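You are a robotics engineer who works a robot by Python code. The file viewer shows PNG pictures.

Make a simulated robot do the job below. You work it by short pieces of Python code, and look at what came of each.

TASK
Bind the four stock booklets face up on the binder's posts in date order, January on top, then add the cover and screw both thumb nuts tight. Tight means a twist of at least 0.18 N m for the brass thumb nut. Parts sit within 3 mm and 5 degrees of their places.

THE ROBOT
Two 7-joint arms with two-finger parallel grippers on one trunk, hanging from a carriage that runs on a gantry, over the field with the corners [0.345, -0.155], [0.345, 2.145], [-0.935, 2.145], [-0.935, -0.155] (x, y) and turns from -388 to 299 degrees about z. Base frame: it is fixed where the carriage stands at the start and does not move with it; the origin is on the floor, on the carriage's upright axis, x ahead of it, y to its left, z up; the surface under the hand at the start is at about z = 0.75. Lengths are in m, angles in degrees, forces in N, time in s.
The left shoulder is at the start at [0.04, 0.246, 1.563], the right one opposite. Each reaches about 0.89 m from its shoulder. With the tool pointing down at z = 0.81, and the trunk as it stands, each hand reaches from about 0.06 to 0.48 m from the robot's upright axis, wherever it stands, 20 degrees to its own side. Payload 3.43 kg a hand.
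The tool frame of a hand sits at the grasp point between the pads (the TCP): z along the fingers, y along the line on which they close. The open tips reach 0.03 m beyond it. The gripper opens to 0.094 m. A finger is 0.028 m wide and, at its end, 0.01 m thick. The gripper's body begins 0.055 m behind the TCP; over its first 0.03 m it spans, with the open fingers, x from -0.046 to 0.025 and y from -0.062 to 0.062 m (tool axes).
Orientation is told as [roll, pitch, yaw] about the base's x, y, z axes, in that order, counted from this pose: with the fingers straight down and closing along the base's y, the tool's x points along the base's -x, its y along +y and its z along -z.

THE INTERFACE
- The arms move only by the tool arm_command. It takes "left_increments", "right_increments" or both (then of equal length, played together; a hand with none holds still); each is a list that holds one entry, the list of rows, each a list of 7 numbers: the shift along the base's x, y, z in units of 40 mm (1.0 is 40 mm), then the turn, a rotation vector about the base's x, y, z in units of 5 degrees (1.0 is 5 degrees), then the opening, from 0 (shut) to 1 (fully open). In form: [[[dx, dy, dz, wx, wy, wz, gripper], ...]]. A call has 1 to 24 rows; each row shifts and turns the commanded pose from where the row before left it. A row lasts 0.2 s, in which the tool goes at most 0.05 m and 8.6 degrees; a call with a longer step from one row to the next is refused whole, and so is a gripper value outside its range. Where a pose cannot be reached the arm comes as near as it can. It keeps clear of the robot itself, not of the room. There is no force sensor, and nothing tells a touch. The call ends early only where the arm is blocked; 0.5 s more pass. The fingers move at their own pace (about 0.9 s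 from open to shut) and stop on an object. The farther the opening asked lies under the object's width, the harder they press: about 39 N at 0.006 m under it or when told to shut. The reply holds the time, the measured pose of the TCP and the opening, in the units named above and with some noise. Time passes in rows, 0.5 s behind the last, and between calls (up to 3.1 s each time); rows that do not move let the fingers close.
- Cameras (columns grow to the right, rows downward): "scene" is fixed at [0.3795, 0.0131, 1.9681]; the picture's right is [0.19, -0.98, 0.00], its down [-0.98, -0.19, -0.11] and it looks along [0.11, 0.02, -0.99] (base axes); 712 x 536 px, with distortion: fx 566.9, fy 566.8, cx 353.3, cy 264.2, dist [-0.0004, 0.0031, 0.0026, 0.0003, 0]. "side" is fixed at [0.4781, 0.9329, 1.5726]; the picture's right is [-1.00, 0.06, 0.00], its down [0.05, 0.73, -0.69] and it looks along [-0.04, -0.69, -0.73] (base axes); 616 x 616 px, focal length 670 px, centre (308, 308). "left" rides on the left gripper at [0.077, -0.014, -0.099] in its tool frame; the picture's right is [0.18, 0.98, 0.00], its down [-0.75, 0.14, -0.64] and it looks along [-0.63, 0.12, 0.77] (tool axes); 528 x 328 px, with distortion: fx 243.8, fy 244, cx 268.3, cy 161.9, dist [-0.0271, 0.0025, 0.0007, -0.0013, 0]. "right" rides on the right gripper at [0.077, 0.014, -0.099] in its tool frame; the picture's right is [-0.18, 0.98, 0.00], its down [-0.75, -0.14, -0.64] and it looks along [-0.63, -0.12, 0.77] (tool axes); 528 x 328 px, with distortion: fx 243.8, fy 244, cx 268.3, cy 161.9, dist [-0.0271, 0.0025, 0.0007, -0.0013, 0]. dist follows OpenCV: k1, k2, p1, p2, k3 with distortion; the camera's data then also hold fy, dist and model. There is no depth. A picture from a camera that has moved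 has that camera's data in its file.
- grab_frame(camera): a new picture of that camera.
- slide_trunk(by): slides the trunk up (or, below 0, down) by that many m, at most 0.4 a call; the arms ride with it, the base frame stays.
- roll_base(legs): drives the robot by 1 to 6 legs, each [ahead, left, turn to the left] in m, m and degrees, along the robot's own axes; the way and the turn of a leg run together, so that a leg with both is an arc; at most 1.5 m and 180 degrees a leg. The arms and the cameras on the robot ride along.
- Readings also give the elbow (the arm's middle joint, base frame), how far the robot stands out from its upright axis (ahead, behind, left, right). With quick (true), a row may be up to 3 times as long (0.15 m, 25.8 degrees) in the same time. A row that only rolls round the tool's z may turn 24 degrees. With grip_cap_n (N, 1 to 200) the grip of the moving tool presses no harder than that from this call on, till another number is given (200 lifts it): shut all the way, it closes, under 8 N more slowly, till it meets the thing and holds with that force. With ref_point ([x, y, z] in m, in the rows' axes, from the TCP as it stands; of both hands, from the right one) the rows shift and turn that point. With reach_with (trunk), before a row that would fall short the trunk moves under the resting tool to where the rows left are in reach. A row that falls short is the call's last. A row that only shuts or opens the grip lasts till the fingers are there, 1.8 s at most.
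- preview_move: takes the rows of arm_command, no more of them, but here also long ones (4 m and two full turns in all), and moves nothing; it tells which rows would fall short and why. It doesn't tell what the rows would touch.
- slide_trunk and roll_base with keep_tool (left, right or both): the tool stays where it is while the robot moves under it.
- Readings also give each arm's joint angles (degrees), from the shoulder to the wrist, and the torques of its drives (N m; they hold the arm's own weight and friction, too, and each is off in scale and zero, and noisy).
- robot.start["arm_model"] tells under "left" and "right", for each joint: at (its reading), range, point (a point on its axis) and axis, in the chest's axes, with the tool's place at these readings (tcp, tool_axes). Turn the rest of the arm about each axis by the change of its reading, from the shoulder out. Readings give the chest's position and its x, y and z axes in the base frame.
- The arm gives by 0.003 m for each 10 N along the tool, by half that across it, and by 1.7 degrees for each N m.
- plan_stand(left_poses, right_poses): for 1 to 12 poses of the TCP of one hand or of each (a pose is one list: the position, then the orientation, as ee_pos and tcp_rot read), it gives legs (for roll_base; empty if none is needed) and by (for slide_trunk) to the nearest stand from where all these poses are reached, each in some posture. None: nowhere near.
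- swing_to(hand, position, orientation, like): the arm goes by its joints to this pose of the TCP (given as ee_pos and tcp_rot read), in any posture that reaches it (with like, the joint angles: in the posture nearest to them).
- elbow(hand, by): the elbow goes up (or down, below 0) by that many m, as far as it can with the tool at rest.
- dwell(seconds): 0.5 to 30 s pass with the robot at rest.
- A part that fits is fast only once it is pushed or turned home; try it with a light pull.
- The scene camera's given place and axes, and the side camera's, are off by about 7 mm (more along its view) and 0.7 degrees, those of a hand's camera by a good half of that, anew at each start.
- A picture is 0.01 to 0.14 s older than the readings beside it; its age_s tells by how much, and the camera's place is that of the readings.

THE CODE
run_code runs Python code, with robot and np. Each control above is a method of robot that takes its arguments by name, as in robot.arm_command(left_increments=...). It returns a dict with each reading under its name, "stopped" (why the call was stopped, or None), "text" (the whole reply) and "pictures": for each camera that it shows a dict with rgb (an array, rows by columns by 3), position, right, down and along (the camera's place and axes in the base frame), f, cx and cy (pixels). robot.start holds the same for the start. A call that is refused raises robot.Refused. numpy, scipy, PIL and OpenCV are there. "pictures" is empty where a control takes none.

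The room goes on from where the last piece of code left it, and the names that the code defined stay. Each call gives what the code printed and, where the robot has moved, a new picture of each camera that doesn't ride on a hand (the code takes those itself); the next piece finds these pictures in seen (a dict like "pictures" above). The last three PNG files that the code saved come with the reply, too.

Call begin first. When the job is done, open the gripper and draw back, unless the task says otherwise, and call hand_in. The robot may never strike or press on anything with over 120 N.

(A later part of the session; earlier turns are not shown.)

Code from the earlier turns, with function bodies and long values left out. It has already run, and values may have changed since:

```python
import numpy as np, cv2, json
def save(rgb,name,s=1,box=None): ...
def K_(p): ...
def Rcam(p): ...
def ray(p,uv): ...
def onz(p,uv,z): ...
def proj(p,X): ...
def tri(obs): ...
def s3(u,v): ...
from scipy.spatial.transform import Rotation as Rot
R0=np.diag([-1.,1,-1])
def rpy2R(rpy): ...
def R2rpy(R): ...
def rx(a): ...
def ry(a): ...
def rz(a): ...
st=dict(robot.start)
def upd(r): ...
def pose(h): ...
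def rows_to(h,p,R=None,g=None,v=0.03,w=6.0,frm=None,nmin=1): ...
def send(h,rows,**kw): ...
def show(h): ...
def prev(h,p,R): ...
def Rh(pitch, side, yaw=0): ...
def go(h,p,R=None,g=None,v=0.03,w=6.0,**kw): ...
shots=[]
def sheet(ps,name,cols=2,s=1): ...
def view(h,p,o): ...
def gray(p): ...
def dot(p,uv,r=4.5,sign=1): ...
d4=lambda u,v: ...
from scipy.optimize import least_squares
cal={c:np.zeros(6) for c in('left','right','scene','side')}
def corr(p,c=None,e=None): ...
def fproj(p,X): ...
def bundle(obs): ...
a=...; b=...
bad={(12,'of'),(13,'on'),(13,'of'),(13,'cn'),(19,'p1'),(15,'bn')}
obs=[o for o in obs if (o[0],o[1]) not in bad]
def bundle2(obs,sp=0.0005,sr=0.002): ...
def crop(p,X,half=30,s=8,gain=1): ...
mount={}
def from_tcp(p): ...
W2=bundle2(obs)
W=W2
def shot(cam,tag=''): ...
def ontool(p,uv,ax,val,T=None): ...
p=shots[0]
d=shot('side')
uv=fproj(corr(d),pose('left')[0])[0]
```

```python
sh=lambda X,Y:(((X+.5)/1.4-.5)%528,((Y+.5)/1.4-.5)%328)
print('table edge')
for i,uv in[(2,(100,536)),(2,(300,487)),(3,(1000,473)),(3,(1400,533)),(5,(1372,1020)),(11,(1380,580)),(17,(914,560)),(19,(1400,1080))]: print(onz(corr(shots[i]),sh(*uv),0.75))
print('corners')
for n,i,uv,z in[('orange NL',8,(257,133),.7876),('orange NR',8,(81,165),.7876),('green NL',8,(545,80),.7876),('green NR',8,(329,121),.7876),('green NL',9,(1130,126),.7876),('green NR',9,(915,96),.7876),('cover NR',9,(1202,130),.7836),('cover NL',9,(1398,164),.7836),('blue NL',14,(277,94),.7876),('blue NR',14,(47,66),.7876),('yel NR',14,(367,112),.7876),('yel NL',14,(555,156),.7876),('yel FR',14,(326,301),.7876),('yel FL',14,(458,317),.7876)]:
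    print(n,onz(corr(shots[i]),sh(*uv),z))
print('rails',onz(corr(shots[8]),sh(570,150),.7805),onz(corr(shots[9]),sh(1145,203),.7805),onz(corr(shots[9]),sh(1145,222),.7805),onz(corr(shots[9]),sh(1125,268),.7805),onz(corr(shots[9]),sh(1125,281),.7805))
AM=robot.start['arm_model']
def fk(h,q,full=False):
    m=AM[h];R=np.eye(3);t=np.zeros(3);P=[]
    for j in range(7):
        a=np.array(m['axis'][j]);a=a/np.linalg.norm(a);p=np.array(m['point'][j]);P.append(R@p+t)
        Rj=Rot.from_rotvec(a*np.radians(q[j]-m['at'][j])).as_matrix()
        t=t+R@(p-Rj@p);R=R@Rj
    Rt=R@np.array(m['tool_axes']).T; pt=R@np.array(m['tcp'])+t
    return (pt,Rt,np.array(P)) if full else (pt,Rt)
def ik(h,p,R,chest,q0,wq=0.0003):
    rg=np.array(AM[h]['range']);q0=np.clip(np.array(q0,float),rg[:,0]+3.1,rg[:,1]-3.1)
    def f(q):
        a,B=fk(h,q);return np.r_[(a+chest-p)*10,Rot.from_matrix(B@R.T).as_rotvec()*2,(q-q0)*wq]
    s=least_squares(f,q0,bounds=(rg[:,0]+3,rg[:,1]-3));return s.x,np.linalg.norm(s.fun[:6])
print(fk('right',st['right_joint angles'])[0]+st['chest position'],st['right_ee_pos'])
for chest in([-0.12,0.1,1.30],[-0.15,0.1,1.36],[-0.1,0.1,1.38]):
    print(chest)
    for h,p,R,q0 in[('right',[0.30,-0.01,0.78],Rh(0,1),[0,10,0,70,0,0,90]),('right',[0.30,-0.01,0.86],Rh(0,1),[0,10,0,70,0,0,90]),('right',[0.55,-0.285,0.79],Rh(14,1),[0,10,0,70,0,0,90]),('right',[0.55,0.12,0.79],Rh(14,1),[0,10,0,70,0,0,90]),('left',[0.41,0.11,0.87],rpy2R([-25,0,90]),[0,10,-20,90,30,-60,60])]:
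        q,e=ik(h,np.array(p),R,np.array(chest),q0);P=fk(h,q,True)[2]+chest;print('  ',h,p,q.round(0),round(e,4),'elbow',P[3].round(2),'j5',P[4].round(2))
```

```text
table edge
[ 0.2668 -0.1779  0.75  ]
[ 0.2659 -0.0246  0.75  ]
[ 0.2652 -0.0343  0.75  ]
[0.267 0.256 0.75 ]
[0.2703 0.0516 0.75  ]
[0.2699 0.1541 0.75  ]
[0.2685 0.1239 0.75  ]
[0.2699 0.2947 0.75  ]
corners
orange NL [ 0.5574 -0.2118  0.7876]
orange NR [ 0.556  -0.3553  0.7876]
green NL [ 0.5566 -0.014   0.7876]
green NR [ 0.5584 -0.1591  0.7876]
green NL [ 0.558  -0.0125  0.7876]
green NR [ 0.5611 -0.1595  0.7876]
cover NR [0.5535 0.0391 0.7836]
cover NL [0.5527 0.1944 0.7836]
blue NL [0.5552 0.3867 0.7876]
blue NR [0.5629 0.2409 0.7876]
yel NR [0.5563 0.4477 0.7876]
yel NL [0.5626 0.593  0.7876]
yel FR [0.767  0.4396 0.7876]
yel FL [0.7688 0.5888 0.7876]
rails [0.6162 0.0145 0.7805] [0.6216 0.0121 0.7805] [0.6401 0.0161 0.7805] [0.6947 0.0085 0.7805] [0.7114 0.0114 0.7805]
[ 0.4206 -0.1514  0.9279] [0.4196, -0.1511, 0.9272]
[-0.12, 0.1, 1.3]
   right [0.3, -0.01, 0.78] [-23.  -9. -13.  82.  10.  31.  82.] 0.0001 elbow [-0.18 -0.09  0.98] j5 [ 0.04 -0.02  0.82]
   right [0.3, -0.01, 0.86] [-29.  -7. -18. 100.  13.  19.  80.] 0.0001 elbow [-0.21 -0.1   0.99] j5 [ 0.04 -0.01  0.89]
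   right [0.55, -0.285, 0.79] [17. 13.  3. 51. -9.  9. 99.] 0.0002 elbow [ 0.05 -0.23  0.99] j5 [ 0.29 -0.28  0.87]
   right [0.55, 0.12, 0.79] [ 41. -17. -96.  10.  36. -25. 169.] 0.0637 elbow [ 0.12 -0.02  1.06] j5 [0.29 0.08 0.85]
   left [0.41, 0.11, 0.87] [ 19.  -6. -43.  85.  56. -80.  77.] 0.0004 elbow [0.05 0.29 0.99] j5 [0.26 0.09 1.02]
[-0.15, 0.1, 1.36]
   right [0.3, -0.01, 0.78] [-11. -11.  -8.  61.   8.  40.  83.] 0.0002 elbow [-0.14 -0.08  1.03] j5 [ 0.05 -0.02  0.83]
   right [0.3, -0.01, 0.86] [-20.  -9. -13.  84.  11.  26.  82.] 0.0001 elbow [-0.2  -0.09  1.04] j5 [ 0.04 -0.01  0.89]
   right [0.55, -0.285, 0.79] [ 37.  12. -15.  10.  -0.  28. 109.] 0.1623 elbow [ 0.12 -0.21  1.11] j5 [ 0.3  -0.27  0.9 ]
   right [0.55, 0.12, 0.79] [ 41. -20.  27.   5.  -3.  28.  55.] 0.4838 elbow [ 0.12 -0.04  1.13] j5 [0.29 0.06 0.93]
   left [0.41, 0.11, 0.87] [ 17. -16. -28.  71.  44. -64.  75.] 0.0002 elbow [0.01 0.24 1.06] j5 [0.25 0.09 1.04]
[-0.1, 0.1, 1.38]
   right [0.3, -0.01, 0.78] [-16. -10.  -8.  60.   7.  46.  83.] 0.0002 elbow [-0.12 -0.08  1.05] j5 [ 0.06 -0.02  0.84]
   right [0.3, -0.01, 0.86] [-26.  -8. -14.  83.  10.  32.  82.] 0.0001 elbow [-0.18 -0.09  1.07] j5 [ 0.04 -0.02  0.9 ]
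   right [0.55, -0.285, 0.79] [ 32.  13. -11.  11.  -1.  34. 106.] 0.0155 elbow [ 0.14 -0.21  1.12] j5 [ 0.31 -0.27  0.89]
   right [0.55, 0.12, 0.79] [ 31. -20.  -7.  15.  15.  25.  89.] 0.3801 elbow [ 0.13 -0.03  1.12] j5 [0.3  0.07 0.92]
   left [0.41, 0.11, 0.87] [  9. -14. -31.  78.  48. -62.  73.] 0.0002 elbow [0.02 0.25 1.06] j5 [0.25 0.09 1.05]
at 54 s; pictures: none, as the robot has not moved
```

```python
def Rl(tilt=25,yaw=90,fwd=0): return ry(-fwd)@rx(-tilt)@rz(yaw)@R0
print(prev('left',[0.45,0.33,1.08],Rl(25,70,35)))
go('left',[0.45,0.33,1.08],Rl(25,70,35),g=1.0); show('left')
print(prev('right',[0.50,-0.17,1.05],Rh(25,1)))
go('right',[0.47,-0.17,1.0],rpy2R([0,-40,0]),g=0.25); show('right')
go('right',[0.50,-0.17,1.05],Rh(25,1)); show('right'); print(st['right_elbow'])
```

```text
left hand would fall short: row 1 (row 1: the arm would meet the robot's body; short by 0.045 m and 15.0 degrees; another posture of the arm reaches the last pose; with reach_with the robot looks for a place from which the rows are in reach)
  off by 0.0447 15.3 time_s: 56.4
left_ee_pos: [0.4507, 0.329, 1.0353]
left_tcp_rot: [-28.5, 7.7, 69.2]
left_opening: 0.094
left_joint angles: [7.6, -12.6, 23.3, 113.4, 47.3, -104.1, 1.9]
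left_joint torques: [12.3, 0.47, -2.59, 8.92, -0.36, -0.06, 0.08]
left_elbow: [0.1135, 0.1835, 1.1017]
left hand out of reach, approached as far as the arm can: row 7 (row 7: the arm would meet the robot's body; short by 0.011 m and 
left [0.4507, 0.329, 1.0353] [-28.5, 7.7, 69.2] open 0.094 q [7.6, -12.6, 23.3, 113.4, 47.3, -104.1, 1.9] t 56.4
every row is in reach
STOPPED: stopped in row 5 (right hand): the arm was blocked; the commanded pose is now the measured one
  off by 0.0154 4.8 time_s: 58.0
left_ee_pos: [0.4519, 0.3305, 1.0348]
left_tcp_rot: [-28.4, 7.5, 69.1]
left_opening: 0.094
left_joint angles: [7.6, -12.7, 23.2, 113.4, 47.3, -104.0, 2.0]
left_joint torques: [11.58, 0.06, -2.86, 8.67, -0.37, -0.18, 0.0]
left_elbow: [0.113, 0.1832, 1.1021]
right_ee_pos: [0.4625, -0.1614, 0.9897]
right_tcp_rot: [0.5, -35.2, 0.0]
right_opening: 0.0233
right_joint angles: [13.5, 38.3, -4
right [0.4625, -0.1614, 0.9897] [0.5, -35.2, 0.0] open 0.0233 q [13.5, 38.3, -43.9, 114.1, -26.7, -69.2, 80.3] t 58.0
STOPPED: stopped in row 4 (right hand): the arm was blocked; the commanded pose is now the measured one
  off by 0.0595 79.1 time_s: 59.8
left_ee_pos: [0.4499, 0.3263, 1.033]
left_tcp_rot: [-28.4, 7.6, 69.1]
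left_opening: 0.094
left_joint angles: [7.7, -12.8, 23.2, 113.2, 47.3, -103.9, 1.9]
left_joint torques: [11.69, 4.13, -0.89, 9.28, -0.31, 0.19, 0.05]
left_elbow: [0.1127, 0.1832, 1.1038]
right_ee_pos: [0.4677, -0.1562, 1.002]
right_tcp_rot: [14.3, -37.0, -17.4]
right_opening: 0.0233
right_joint angles: [9.6, 37.6, -
right [0.4677, -0.1562, 1.002] [14.3, -37.0, -17.4] open 0.0233 q [9.6, 37.6, -42.6, 115.7, -13.2, -65.7, 80.3] t 59.8
[0.1101, -0.4369, 1.154]
at 60 s; pictures: scene, side
```

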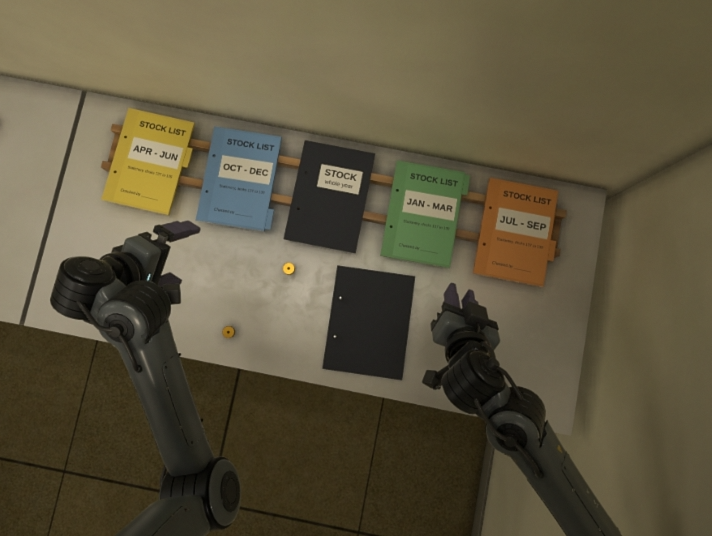

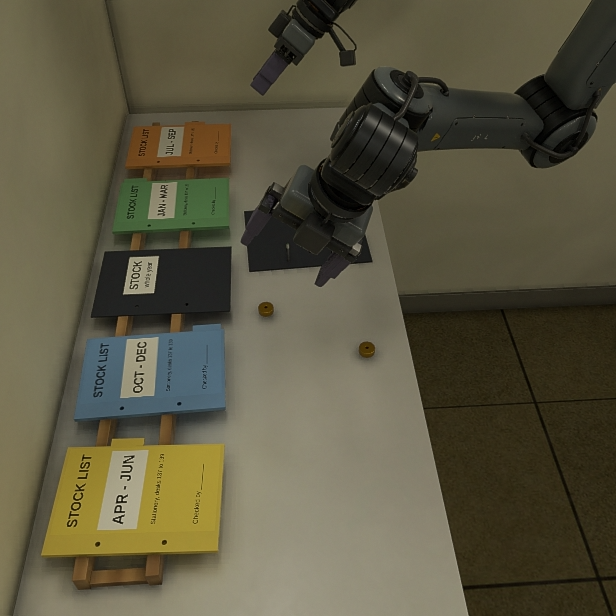

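```python
class Halt(Exception): pass
def upd(r):
    for k,v in r.items():
        if k not in('pictures',): st[k]=v
    if r.get('stopped'): raise Halt(r['stopped']+'\n'+r['text'])
    return r
def go(h,p,R=None,g=None,v=0.03,w=6.0,tol=0.006,check=True,**kw):
    if check:
        t=prev(h,p,R if R is not None else pose(h)[1])
        if 'every row is in reach' not in t: raise Halt('preview: '+t)
    r=send(h,rows_to(h,p,R,g,v,w),**kw)
    p1,R1=pose(h)
    e=np.linalg.norm(p1-np.array(p)); a=0 if R is None else np.degrees(Rot.from_matrix(R@R1.T).magnitude())
    if e>tol or a>2: raise Halt('off by %.4f %.1f\n'%(e,a)+r['text'])
    return r
def show(h):
    print(h,st[h+'_ee_pos'],st[h+'_tcp_rot'],'open',st[h+'_opening'],'q',st[h+'_joint angles'],'elbow',st[h+'_elbow'],'t',st['time_s'])
print(st['right_joint torques'])
r=upd(robot.roll_base(legs=[[-0.06,0.25,0]])); print(r['text'])
```

```text
[16.25, 19.93, 9.7, 7.28, 1.74, 0.6, -0.79]
Traceback (most recent call last):
  File "code14", line 20, in <module>
    r=upd(robot.roll_base(legs=[[-0.06,0.25,0]])); print(r['text'])
  File "code14", line 6, in upd
    if r.get('stopped'): raise Halt(r['stopped']+'\n'+r['text'])
                         ^^^^^^^^^^^^^^^^^^^^^^^^^^^^^^^^^^^^^^^
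Halt: stopped in leg 1: the robot was blocked; the commanded pose is now the measured one
time_s: 62.7
left_ee_pos: [0.451, 0.3302, 1.0344]
left_tcp_rot: [-28.6, 7.5, 69.3]
left_opening: 0.094
left_joint angles: [7.6, -12.8, 23.2, 113.3, 47.3, -103.8, 2.0]
left_joint torques: [11.96, 0.74, -2.93, 8.68, -0.37, -0.14, 0.04]
left_elbow: [0.1147, 0.1816, 1.1015]
right_ee_pos: [0.4704, -0.1515, 1.0019]
right_tcp_rot: [14.4, -37.3, -17.2]
right_opening: 0.0233
right_joint angles: [10.6, 38.2, -44.1, 115.6, -12.5, -65.7, 80.9]
right_joint torques: [15.23, 7.45, 8.32, 6.21, 1.22, 0.33, 0.05]
right_elbow: [0.1164, -0.4376, 1.1569]
trunk travel left (down, up): [-0.582, 0.199]
robot x, y, heading: [0.0015, -0.0025, 0.0]
stands out: [0.516, 0.094, 0.439, 0.519]
chest position: [-0.0006, 0.0004, 1.4286]
chest axes: [[1.0, 0.0008, -0.0003], [-0.0008, 1.0, 0.0008], [0.0003, -0.0008, 1.0]]
stopped in leg 1: the robot was blocked; the commanded pose is now the measured one
at 63 s; pictures: scene, side
```

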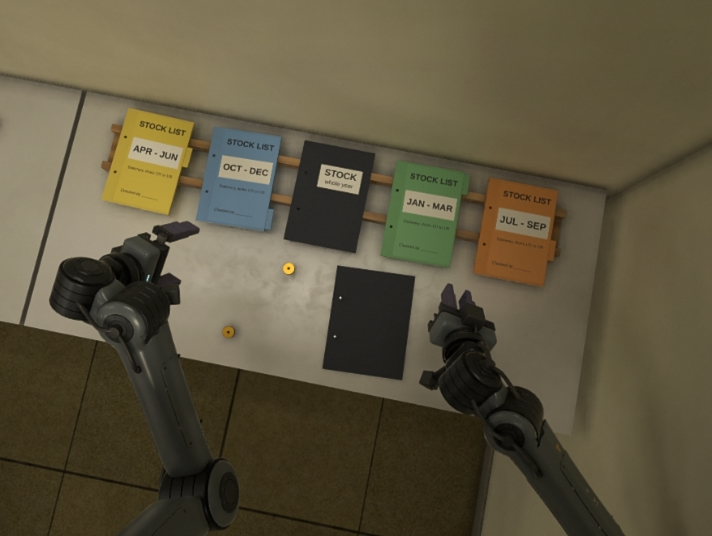

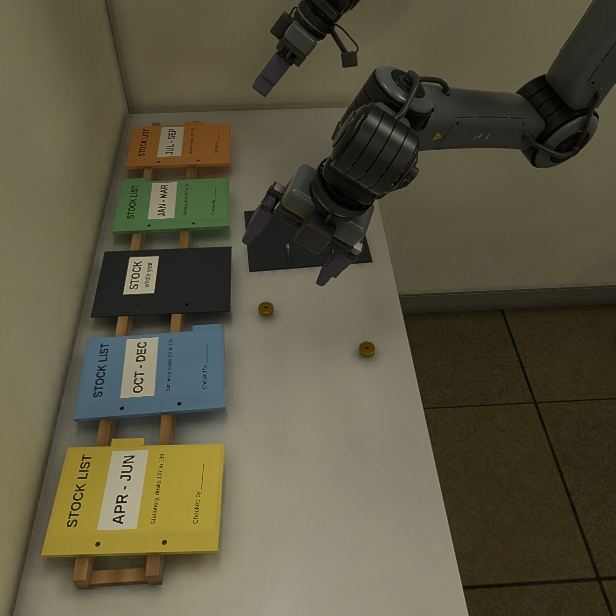

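```python
r=upd(robot.elbow(hand='right',by=-0.05)); print(r['text'])
```

```text
time_s: 63.9
left_ee_pos: [0.4524, 0.3283, 1.0357]
left_tcp_rot: [-28.4, 7.7, 69.3]
left_opening: 0.094
left_joint angles: [7.7, -12.9, 23.3, 113.2, 47.3, -103.7, 1.9]
left_joint torques: [11.97, 0.72, -2.81, 8.47, -0.35, -0.03, 0.11]
left_elbow: [0.1147, 0.1816, 1.1015]
right_ee_pos: [0.4711, -0.1521, 1.0028]
right_tcp_rot: [14.4, -37.3, -17.2]
right_opening: 0.0233
right_joint angles: [-3.2, 22.8, -29.4, 115.7, 4.7, -66.3, 45.6]
right_joint torques: [12.2, 2.79, 3.69, 7.5, 0.79, 0.74, 0.04]
right_elbow: [0.0492, -0.3657, 1.1121]
trunk travel left (down, up): [-0.582, 0.199]
robot x, y, heading: [0.0016, -0.0025, 0.1]
stands out: [0.517, 0.094, 0.438, 0.44]
chest position: [0.0007, -0.0001, 1.4289]
chest axes: [[1.0, 0.0009, 0.0001], [-0.0009, 1.0, -0.0002], [-0.0001, 0.0002, 1.0]]
at 64 s; pictures: scene, side
```

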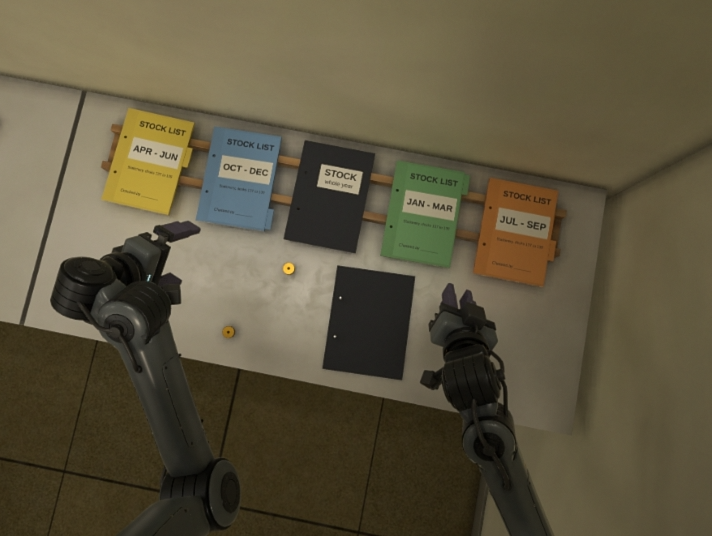

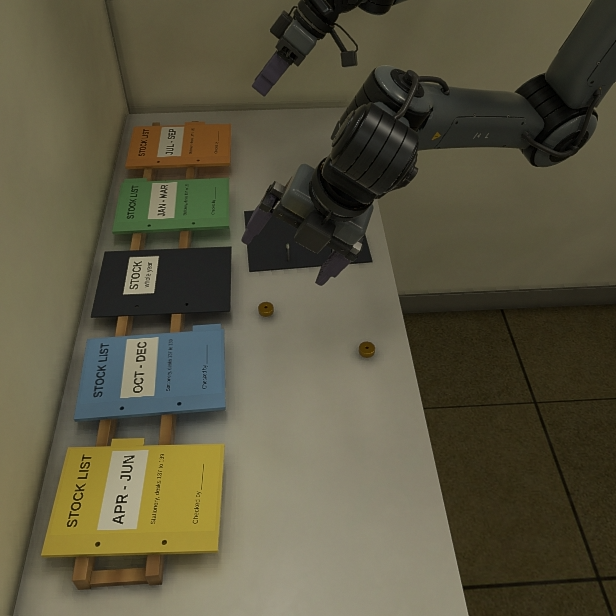

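```python
r=upd(robot.roll_base(legs=[[-0.06,0.25,0]])); print(r['text'])
print(prev('right',[0.46,0.05,1.02],Rh(14,1)))
```

```text
time_s: 66.1
left_ee_pos: [0.3906, 0.5777, 1.0343]
left_tcp_rot: [-28.4, 7.7, 69.3]
left_opening: 0.094
left_joint angles: [7.6, -12.9, 23.2, 113.3, 47.3, -103.7, 1.9]
left_joint torques: [11.7, 0.52, -2.92, 8.94, -0.34, -0.23, 0.03]
left_elbow: [0.053, 0.4346, 1.1017]
right_ee_pos: [0.4096, 0.0961, 1.0029]
right_tcp_rot: [14.4, -37.3, -17.2]
right_opening: 0.0233
right_joint angles: [-3.1, 23.0, -29.7, 115.7, 4.9, -66.3, 45.7]
right_joint torques: [12.49, 3.23, 4.76, 7.24, 0.88, 0.64, 0.0]
right_elbow: [-0.0113, -0.1166, 1.1092]
trunk travel left (down, up): [-0.583, 0.198]
robot x, y, heading: [-0.0585, 0.2518, -0.0]
stands out: [0.516, 0.094, 0.438, 0.441]
chest position: [-0.0602, 0.2502, 1.4301]
chest axes: [[1.0, 0.001, -0.0002], [-0.001, 1.0, 0.0003], [0.0002, -0.0003, 1.0]]
every row is in reach
at 66 s; pictures: scene, side
```

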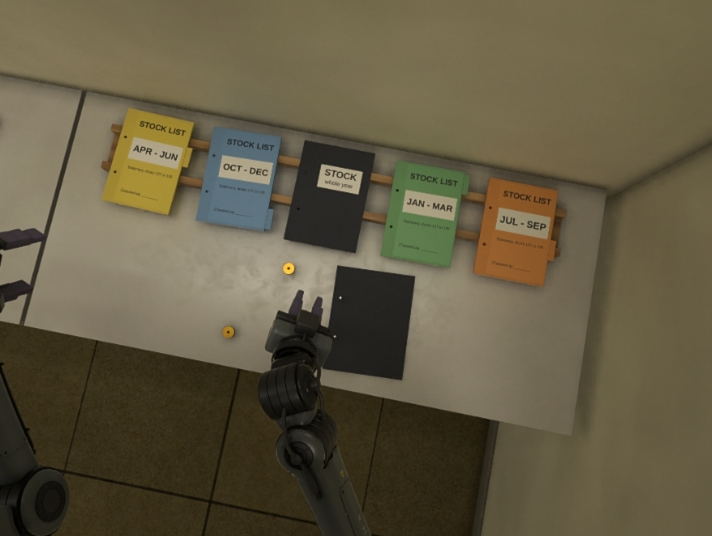

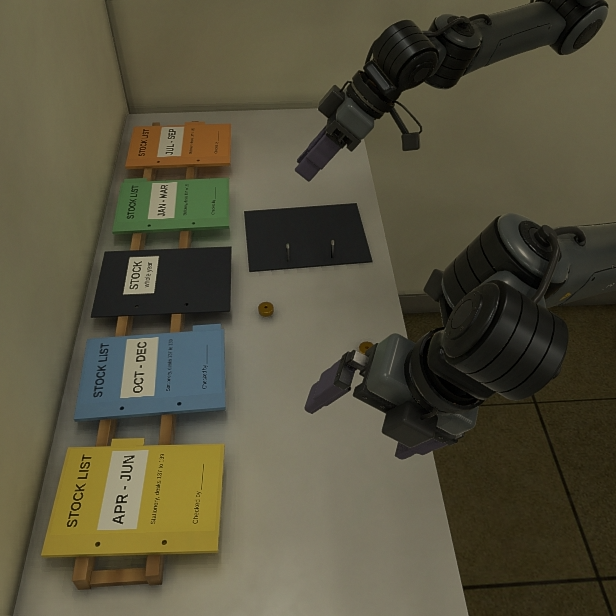

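```python
def chest(): return np.array(st['chest position'])
def swing(h,p,R,q0,dry=False):
    q,e=ik(h,np.array(p,float),R,chest(),q0);P=fk(h,q,True)[2]+chest(); print(h,'ik',q.round(0),round(e,4),'elbow',P[3].round(2))
    if dry: return
    assert e<0.01
    r=upd(robot.swing_to(hand=h,position=[float(x) for x in p],orientation=[float(x) for x in R2rpy(R)],like=[float(x) for x in q])); show(h)
swing('right',[0.46,0.03,1.02],Rh(14,1),[-10,5,0,100,0,0,90])
swing('left',chest()+[0.52,0.22,-0.37],Rl(15,60,30),[10,5,-10,90,20,-60,60])
r=upd(robot.slide_trunk(by=-0.10)); show('left');show('right');print(chest())
```

```text
right ik [-16.  -1.  -4. 106.   4. -14.  88.] 0.0001 elbow [-0.09  0.01  1.1 ]
right [0.4584, 0.0309, 1.0201] [75.8, -0.3, -89.8] open 0.0233 q [-16.2, -1.2, -3.8, 106.6, 3.9, -14.4, 87.4] elbow [-0.084, 0.0123, 1.0956] t 67.9
left ik [  9. -20.  11. 111.  35. -90.   8.] 0.0021 elbow [0.06 0.39 1.12]
Traceback (most recent call last):
  File "code17", line 9, in <module>
    swing('left',chest()+[0.52,0.22,-0.37],Rl(15,60,30),[10,5,-10,90,20,-60,60])
    ~~~~~^^^^^^^^^^^^^^^^^^^^^^^^^^^^^^^^^^^^^^^^^^^^^^^^^^^^^^^^^^^^^^^^^^^^^^^
  File "code17", line 7, in swing
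    r=upd(robot.swing_to(hand=h,position=[float(x) for x in p],orientation=[float(x) for x in R2rpy(R)],like=[float(x) for x in q])); show(h)
          ~~~~~~~~~~~~~~^^^^^^^^^^^^^^^^^^^^^^^^^^^^^^^^^^^^^^^^^^^^^^^^^^^^^^^^^^^^^^^^^^^^^^^^^^^^^^^^^^^^^^^^^^^^^^^^^^^^^^^^^^^
Refused: it found no way there; nothing moved
at 68 s; pictures: scene, side
```

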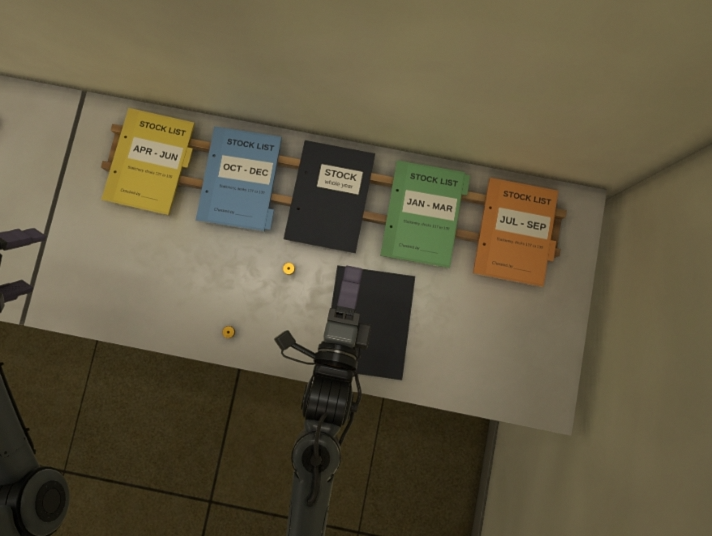

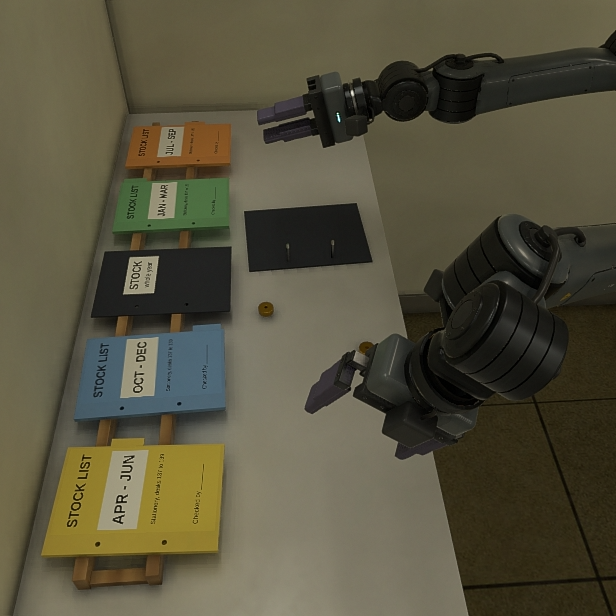

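```python
qL_park=[0,5,0,110,10,-60,60]
p,R=fk('left',qL_park); print(p+chest(),R2rpy(R))
swing('left',p+chest(),R,qL_park)
r=upd(robot.slide_trunk(by=-0.10)); show('left');show('right');print(chest(),st['stands out'])
```

```text
[0.5039 0.5576 1.0647] [-45.8707 -24.1396  79.0068]
left ik [  0.   5.   0. 110.  10. -60.  60.] 0.0 elbow [0.01 0.53 1.09]
left [0.5037, 0.5576, 1.0634] [-45.5, -24.1, 78.9] open 0.094 q [0.0, 5.7, -0.5, 109.8, 9.7, -60.1, 60.9] elbow [0.0113, 0.5324, 1.0964] t 69.7
left [0.5038, 0.5577, 0.966] [-45.5, -24.1, 78.9] open 0.094 q [0.0, 6.0, -0.7, 109.7, 9.6, -60.1, 61.3] elbow [0.0121, 0.5294, 0.995] t 71.5
right [0.4601, 0.0304, 0.9201] [75.8, -0.3, -89.8] open 0.0233 q [-16.3, -1.9, -3.3, 106.3, 3.3, -14.1, 87.0] elbow [-0.0842, 0.0133, 0.9962] t 71.5
[-0.0612  0.2497  1.3303] [0.626, 0.094, 0.348, 0.305]
at 71 s; pictures: scene, side
```

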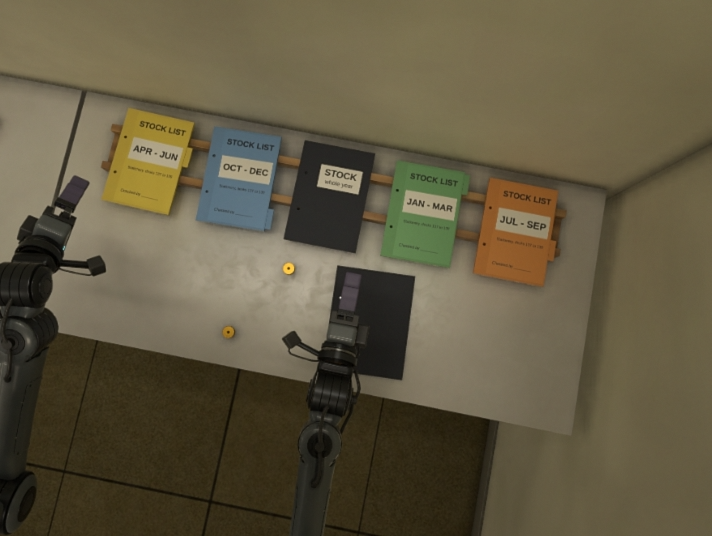

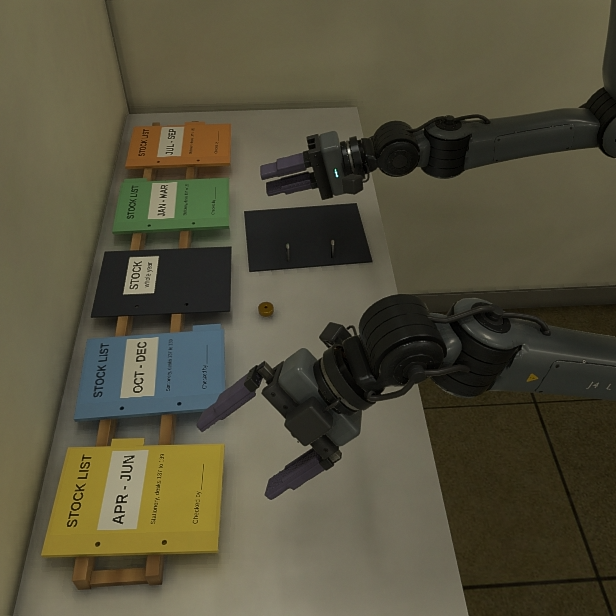

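```python
def base_to(x,y,**kw):
    bx,by,hd=st['robot x, y, heading']; d=rz(-hd)@np.array([x-bx,y-by,0])
    r=upd(robot.roll_base(legs=[[float(d[0]),float(d[1]),float(-hd) if abs(hd)>0.5 else 0.0]],**kw)); print('base',st['robot x, y, heading'],chest(),st['stands out'])
go('right',[0.30,0.06,0.88],Rh(0,1,3)); show('right')
base_to(-0.08,0.16); show('right')
def campose(h,c,R):  # TCP for a camera place
    return np.array(c)-R@mount[h][0]
Rv=Rl(28,90-8,5); cv_=np.array([0.413,0.045,0.975]); pv=campose('left',cv_,Rv); print(pv)
swing('left',pv,Rv,[15,-5,-30,85,45,-70,75],dry=True)
print(prev('left',pv+[0,0,0.03],Rv))
print(prev('right',[0.30,-0.01,0.775],Rh(0,1,3)))
```

```text
right [0.2983, 0.0597, 0.8782] [90.0, 0.4, -87.4] open 0.0233 q [-39.0, -1.3, -6.3, 105.9, 1.7, 22.9, 86.0] elbow [-0.2073, 0.016, 1.0481] t 73.7
base [-0.084, 0.1574, 0.2] [-0.0814  0.1578  1.3316] [0.626, 0.218, 0.348, 0.305]
right [0.2783, -0.0317, 0.879] [90.0, 0.4, -87.4] open 0.0233 q [-39.0, -1.3, -6.3, 105.9, 1.7, 22.9, 86.0] elbow [-0.2293, -0.0777, 1.0481] t 75.4
[0.4201 0.0684 0.8514]
left ik [ 17. -20.  -5.  69. -41. -76. 132.] 0.0013 elbow [0.08 0.29 1.04]
every row is in reach
every row is in reach
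at 75 s; pictures: scene, side
```

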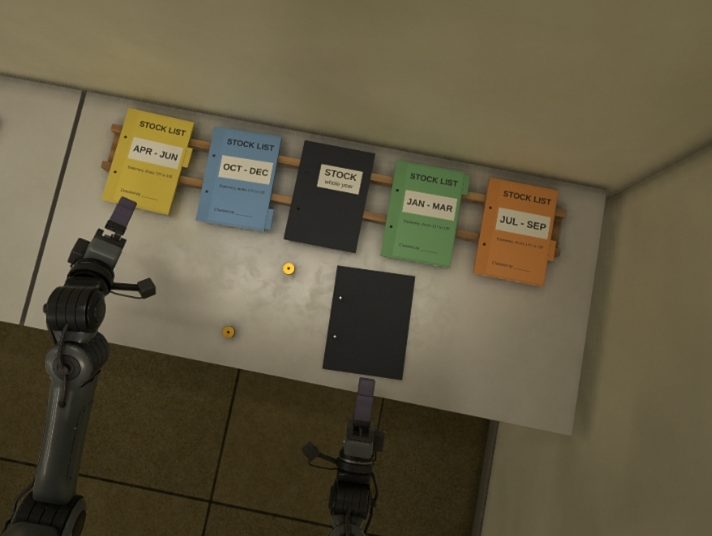

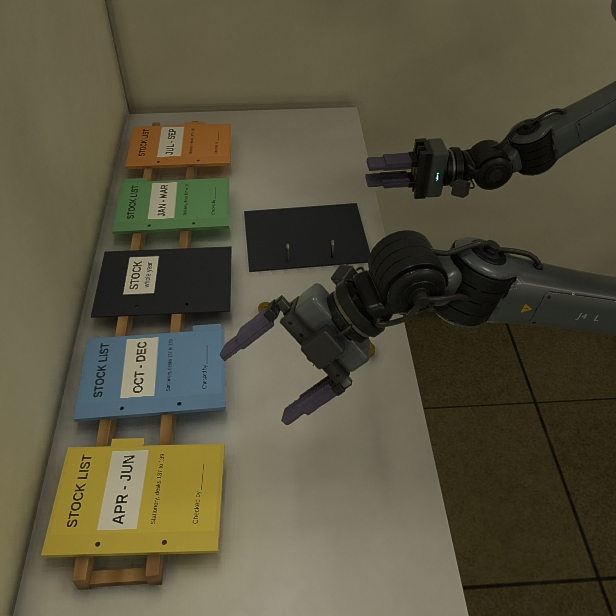

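```python
Rv=rpy2R([0,21,105]); cv_=np.array([0.418,0.035,0.975]); pv=campose('left',cv_,Rv); print(pv)
swing('left',pv,Rv,[15,-5,-20,85,20,-70,95],dry=True)
swing('left',pv+[0,0.05,0.05],Rv,[15,-5,-20,85,20,-70,95])
go('left',pv,Rv); upd(robot.dwell(seconds=1)); show('left')
a=shot('left'); b=shot('right')
def mark(p,pts,s=2,gain=1.0):
    im=cv2.resize(np.asarray(p['rgb']).astype(np.uint8),None,fx=s,fy=s,interpolation=cv2.INTER_CUBIC)
    im=(255*np.clip(im/255*gain,0,1)**0.8).astype(np.uint8)
    q=corr(p)
    for X in pts:
        if (np.array(X)-q['position'])@q['along']<0.01: continue
        u,v=(fproj(q,X)[0]+.5)*s-.5
        if abs(u)<1e4 and abs(v)<1e4: cv2.circle(im,(int(round(u*16)),int(round(v*16))),24,(255,0,0),-1,cv2.LINE_AA,4)
    return im
save(mark(a,W.values(),2.5),'l.png'); save(mark(b,W.values()),'r.png')
```

```text
[0.3943 0.067  0.8555]
left ik [ 11. -20. -17.  78. -13. -83. 138.] 0.0014 elbow [0.05 0.28 1.03]
left ik [  9. -20. -20.  90.  26. -93. 102.] 0.0001 elbow [0.04 0.28 1.03]
Traceback (most recent call last):
  File "code20", line 4, in <module>
    swing('left',pv+[0,0.05,0.05],Rv,[15,-5,-20,85,20,-70,95])
    ~~~~~^^^^^^^^^^^^^^^^^^^^^^^^^^^^^^^^^^^^^^^^^^^^^^^^^^^^^
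  File "code17", line 7, in swing
    r=upd(robot.swing_to(hand=h,position=[float(x) for x in p],orientation=[float(x) for x in R2rpy(R)],like=[float(x) for x in q])); show(h)
          ~~~~~~~~~~~~~~^^^^^^^^^^^^^^^^^^^^^^^^^^^^^^^^^^^^^^^^^^^^^^^^^^^^^^^^^^^^^^^^^^^^^^^^^^^^^^^^^^^^^^^^^^^^^^^^^^^^^^^^^^^
Refused: it found no way there; nothing moved
at 75 s; pictures: scene, side
```

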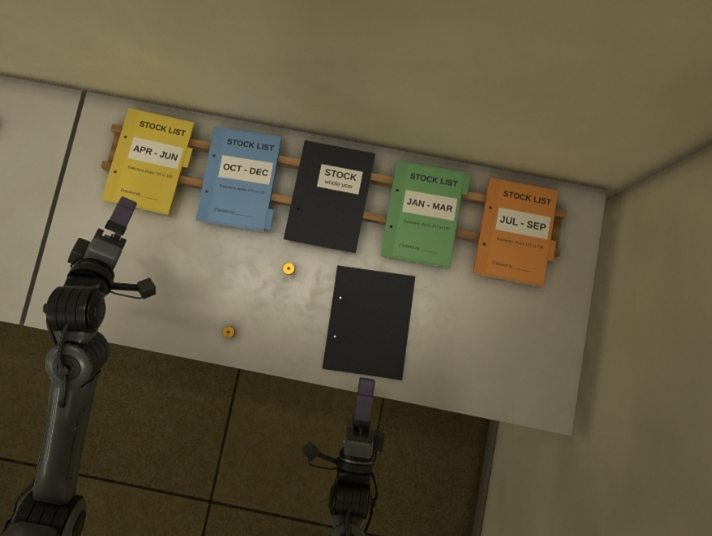

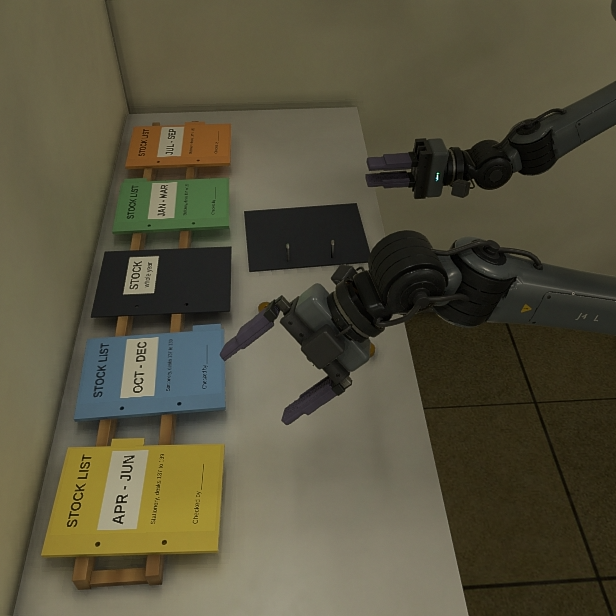

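```python
def mark(p,pts,s=2,gain=1.0):
    im=cv2.resize(np.asarray(p['rgb']).astype(np.uint8),None,fx=s,fy=s,interpolation=cv2.INTER_CUBIC)
    im=(255*np.clip(im/255*gain,0,1)**0.8).astype(np.uint8)
    q=corr(p)
    for X in pts:
        if (np.array(X)-q['position'])@q['along']<0.01: continue
        u,v=(fproj(q,X)[0]+.5)*s-.5
        if abs(u)<1e4 and abs(v)<1e4: cv2.circle(im,(int(round(u*16)),int(round(v*16))),24,(255,0,0),-1,cv2.LINE_AA,4)
    return im
go('left',pv+[0,0.05,0.03],Rv); show('left')
go('left',pv,Rv); upd(robot.dwell(seconds=1)); show('left')
a=shot('left'); b=shot('right')
save(mark(a,W.values(),2.5),'l.png'); save(mark(b,W.values()),'r.png')
```

```text
Traceback (most recent call last):
  File "code21", line 11, in <module>
    go('left',pv+[0,0.05,0.03],Rv); show('left')
    ~~^^^^^^^^^^^^^^^^^^^^^^^^^^^^
  File "code14", line 11, in go
    if 'every row is in reach' not in t: raise Halt('preview: '+t)
                                         ^^^^^^^^^^^^^^^^^^^^^^^^^
Halt: preview: left hand would fall short: row 1 (row 1: the arm would meet the robot's body; short by 0.079 m and 15.0 degrees; another posture of the arm reaches the last pose; with reach_with the robot looks for a place from which the rows are in reach)
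at 75 s; pictures: scene, side
```

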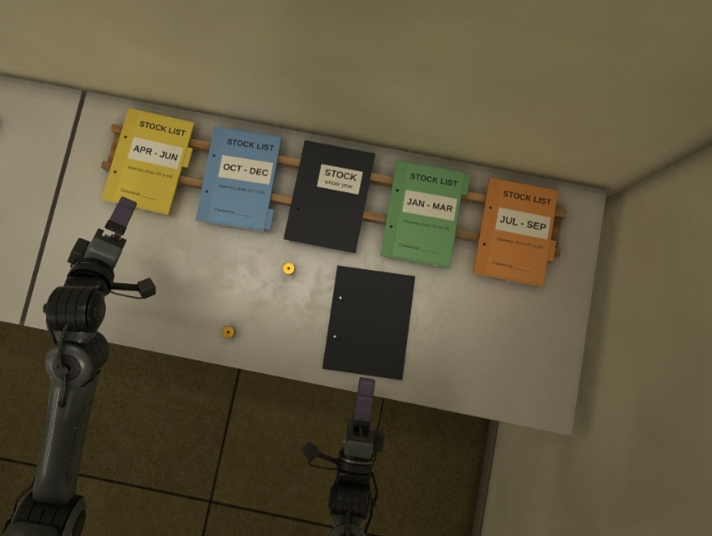

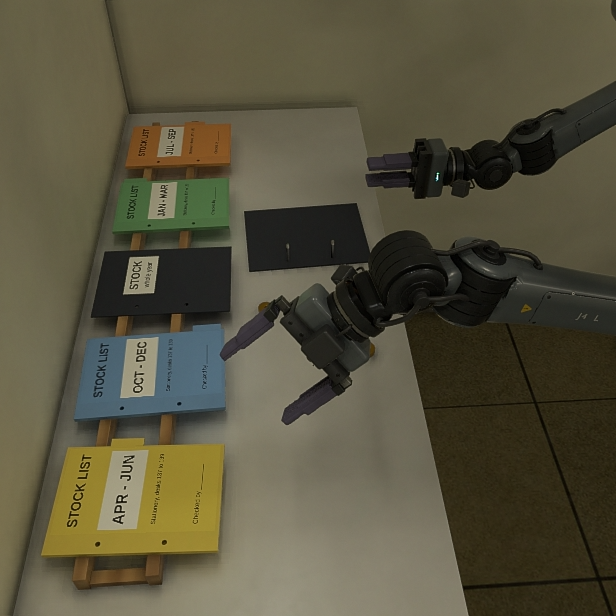

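```python
def ik(h,p,R,chest,q0,wq=0.0003):
    rg=np.array(AM[h]['range']);q0=np.clip(np.array(q0,float),rg[:,0]+3.1,rg[:,1]-3.1)
    wv=np.array([.3,4,.3,.3,.6,.3,.1])*wq
    def f(q):
        a,B=fk(h,q);return np.r_[(a+chest-p)*10,Rot.from_matrix(B@R.T).as_rotvec()*2,(q-q0)*wv]
    s=least_squares(f,q0,bounds=(rg[:,0]+3,rg[:,1]-3));return s.x,np.linalg.norm(s.fun[:6])
for j2 in(-8,0,10,20):
    swing('left',pv,Rv,[15,j2,-40,85,40,-70,95],dry=True)
swing('left',pv+[0,0.03,0.02],Rv,[15,0,-40,85,40,-70,95])
go('left',pv,Rv); upd(robot.dwell(seconds=1)); show('left')
a=shot('left'); b=shot('right')
save(mark(a,W.values(),2.5),'l.png'); save(mark(b,W.values()),'r.png')
```

```text
left ik [ 11. -19. -17.  78. -18. -82. 143.] 0.0004 elbow [0.05 0.28 1.03]
left ik [ 16. -16. -17.  74. -44. -79. 169.] 0.0007 elbow [0.08 0.3  1.03]
left ik [ 16. -16. -17.  74. -44. -79. 169.] 0.001 elbow [0.08 0.3  1.03]
left ik [ 16. -16. -17.  74. -44. -79. 169.] 0.0014 elbow [0.08 0.3  1.03]
left ik [  9. -20. -12.  84. -23. -87. 142.] 0.0015 elbow [0.04 0.28 1.02]
Traceback (most recent call last):
  File "code22", line 10, in <module>
    swing('left',pv+[0,0.03,0.02],Rv,[15,0,-40,85,40,-70,95])
    ~~~~~^^^^^^^^^^^^^^^^^^^^^^^^^^^^^^^^^^^^^^^^^^^^^^^^^^^^
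  File "code17", line 7, in swing
    r=upd(robot.swing_to(hand=h,position=[float(x) for x in p],orientation=[float(x) for x in R2rpy(R)],like=[float(x) for x in q])); show(h)
          ~~~~~~~~~~~~~~^^^^^^^^^^^^^^^^^^^^^^^^^^^^^^^^^^^^^^^^^^^^^^^^^^^^^^^^^^^^^^^^^^^^^^^^^^^^^^^^^^^^^^^^^^^^^^^^^^^^^^^^^^^
Refused: it found no way there; nothing moved
at 75 s; pictures: scene, side
```

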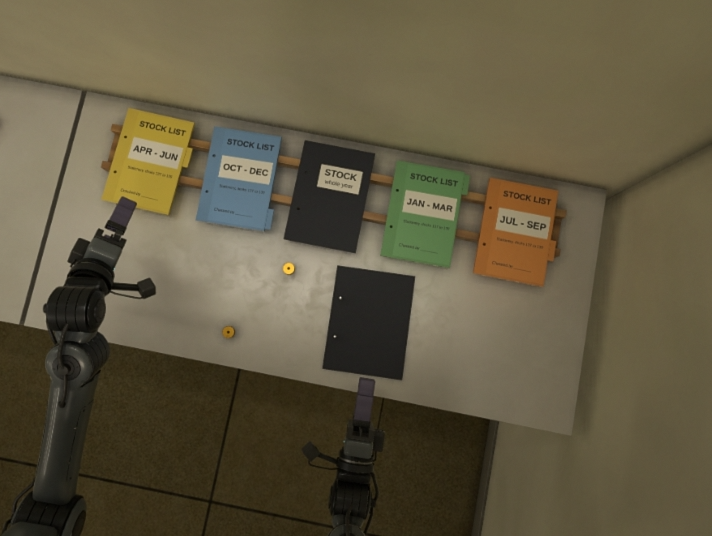

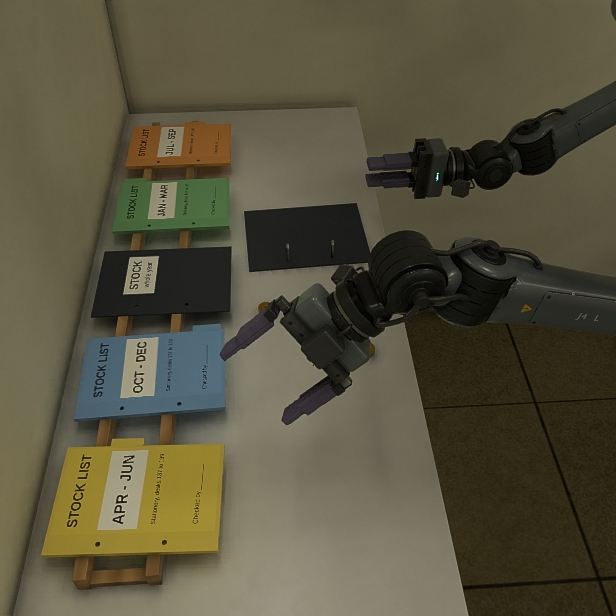

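```python
for yaw,tilt,fw in[(90,10,15),(105,12,15),(120,15,10),(135,20,0),(150,20,0),(135,15,10),(120,20,15)]:
    R=ry(-fw)@rpy2R([0,tilt,yaw]); p=campose('left',cv_,R)
    q,e=ik('left',p,R,chest(),[15,5,-40,80,40,-70,110])
    cam=dict(a); cam['position']=cv_; cam['right'],cam['down'],cam['along']=(R@mount['left'][1]).T
    print(yaw,tilt,fw,p,q.round(0),round(e,4),fproj(cam,[W['p1'],W['p2']]).round(0).ravel()) if isinstance(a,dict) else None
```

```text
Traceback (most recent call last):
  File "code23", line 5, in <module>
    cam=dict(a); cam['position']=cv_; cam['right'],cam['down'],cam['along']=(R@mount['left'][1]).T
ValueError: dictionary update sequence element #0 has length 1; 2 is required
at 75 s; pictures: none, as the robot has not moved
```

```python
for yaw,tilt,fw in[(90,10,15),(105,12,15),(120,15,10),(135,20,0),(150,20,0),(135,15,10),(120,20,15)]:
    R=ry(-fw)@rpy2R([0,tilt,yaw]); p=campose('left',cv_,R)
    q,e=ik('left',p,R,chest(),[15,5,-40,80,40,-70,110])
    cam=dict(shots[21]); cam['position']=cv_; cam['right'],cam['down'],cam['along']=(R@mount['left'][1]).T
    print(yaw,tilt,fw,p,q.round(0),round(e,4),fproj(cam,[W['p1'],W['p2']]).round(0).ravel())
```

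```text
90 10 15 [0.4325 0.0942 0.8648] [ 22.  -7. -31.  76. -31. -78. 152.] 0.0005 [274.  52. 391.  72.]
105 12 15 [0.4196 0.0847 0.8593] [ 20.  -4. -36.  79. -28. -75. 169.] 0.0004 [265.  65. 367. 112.]
120 15 10 [0.4012 0.0705 0.8553] [ 15.  -7. -36.  82. -12. -76. 169.] 0.0005 [238.  65. 323. 133.]
135 20 0 [0.38   0.0524 0.8562] [ 11. -12. -36.  82.   3. -78. 169.] 0.0006 [201.  42. 273. 132.]
150 20 0 [0.3768 0.042  0.8562] [ 12. -13. -45.  80.  27. -77. 169.] 0.0006 [209.  29. 258. 136.]
135 15 10 [0.3934 0.0596 0.8539] [ 14.  -8. -44.  82.  10. -75. 169.] 0.0004 [234.  59. 300. 147.]
120 20 15 [0.4176 0.0616 0.8519] [ 15.  -4. -40.  81.  -9. -65. 169.] 0.0004 [252. 103. 336. 168.]
at 75 s; pictures: none, as the robot has not moved
```

```python
Rv=ry(-17)@rpy2R([0,11,88]); cv_=np.array([0.412,0.04,0.972]); pv=campose('left',cv_,Rv); print(pv)
print(prev('left',pv+[0,0.04,0.02],Rv))
go('left',pv+[0,0.04,0.02],Rv); show('left')
go('left',pv,Rv); upd(robot.dwell(seconds=1)); show('left')
a=shot('left'); b=shot('right')
save(mark(a,W.values(),2.5),'l.png'); save(mark(b,W.values()),'r.png')
```

```text
[0.4325 0.0977 0.8619]
every row is in reach
left [0.4318, 0.1372, 0.8817] [-17.5, 9.8, 84.5] open 0.094 q [12.2, -9.7, -27.1, 87.5, 7.0, -82.8, 106.8] elbow [0.057, 0.3307, 1.0099] t 79.0
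left [0.4313, 0.0974, 0.863] [-17.2, 9.8, 85.1] open 0.094 q [16.6, -8.9, -31.2, 79.6, -8.4, -78.5, 127.5] elbow [0.0814, 0.3355, 1.0194] t 81.4
at 81 s; pictures: scene, side, l.png, r.png
```

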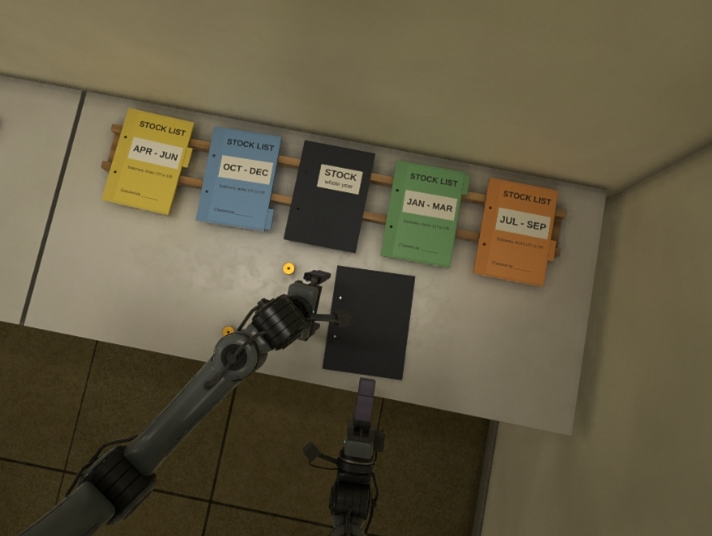

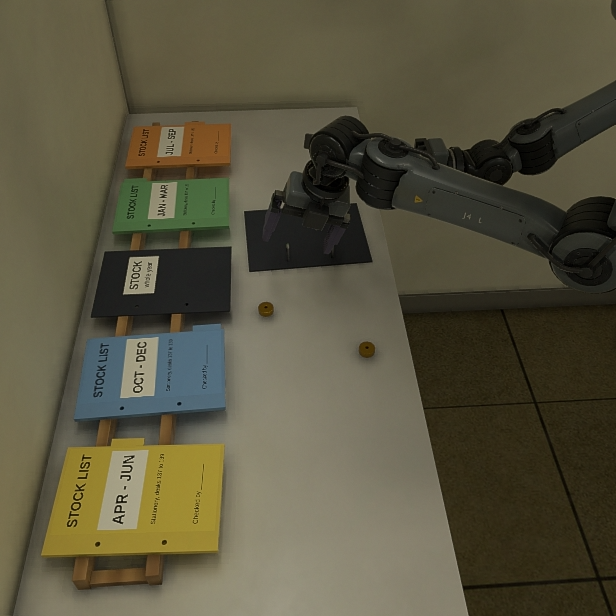

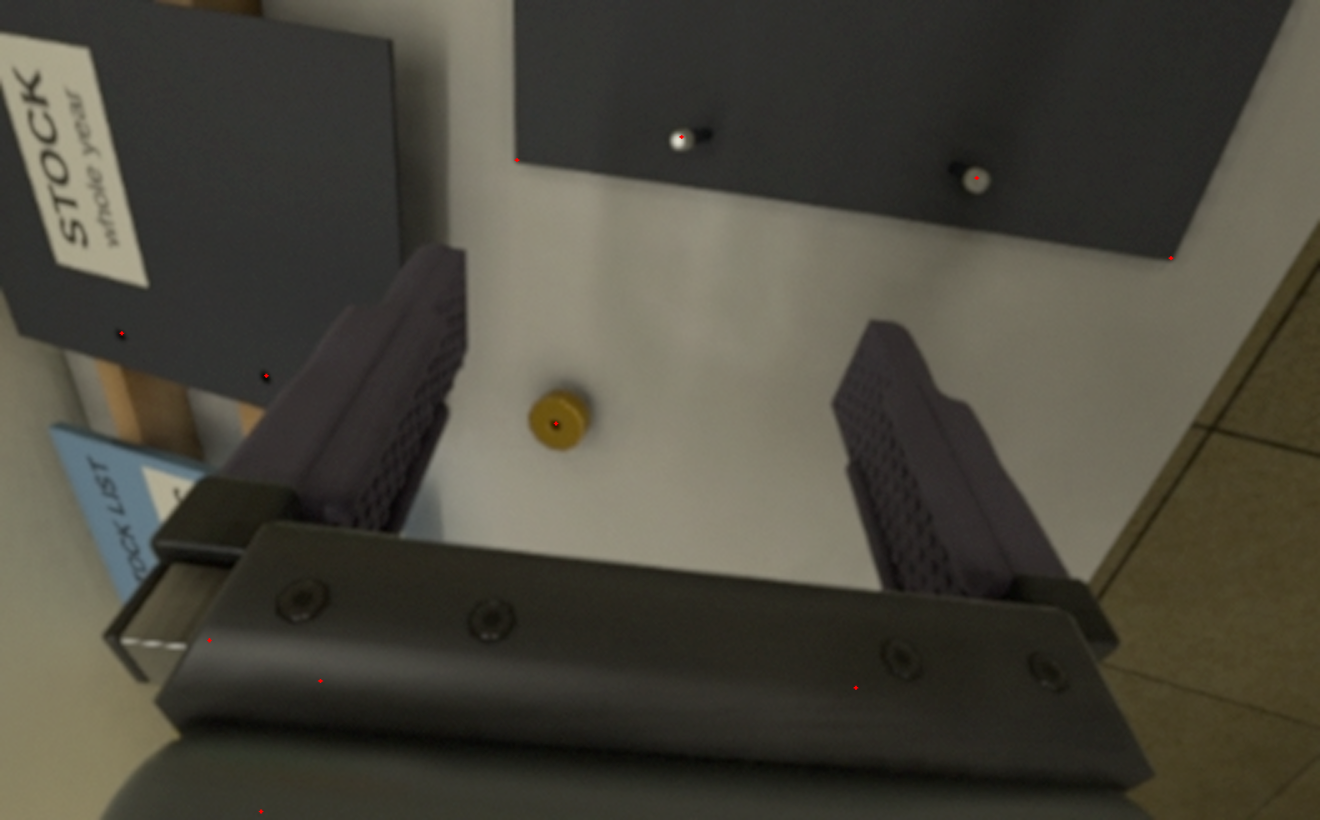

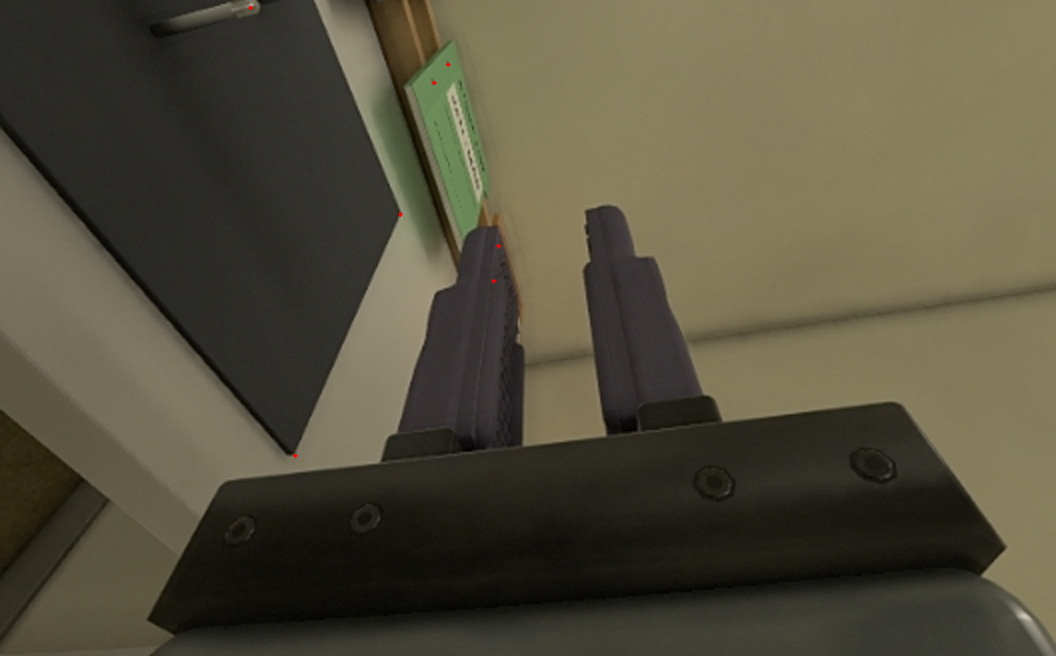

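```python
A0=a
go('right',[0.29,0.01,0.83],Rh(0,1,3)); go('right',[0.30,0.015,0.795],Rh(0,1,3),v=0.015); upd(robot.dwell(seconds=1)); show('right')
b=shot('right'); B0=b
save(mark(b,W.values()),'r.png')
sheet([crop(b,(W['p1']+W['p2'])/2-[0,0,0.015],45,10,1.5),crop(a,W['p1'],15,30,1.3)],'c.png')
```

```text
right [0.3002, 0.0171, 0.7943] [90.1, -0.1, -87.0] open 0.0233 q [-27.3, -5.7, -8.7, 82.8, 2.6, 34.1, 82.4] elbow [-0.1698, -0.0518, 1.0192] t 85.2
at 85 s; pictures: scene, side, r.png, c.png
```

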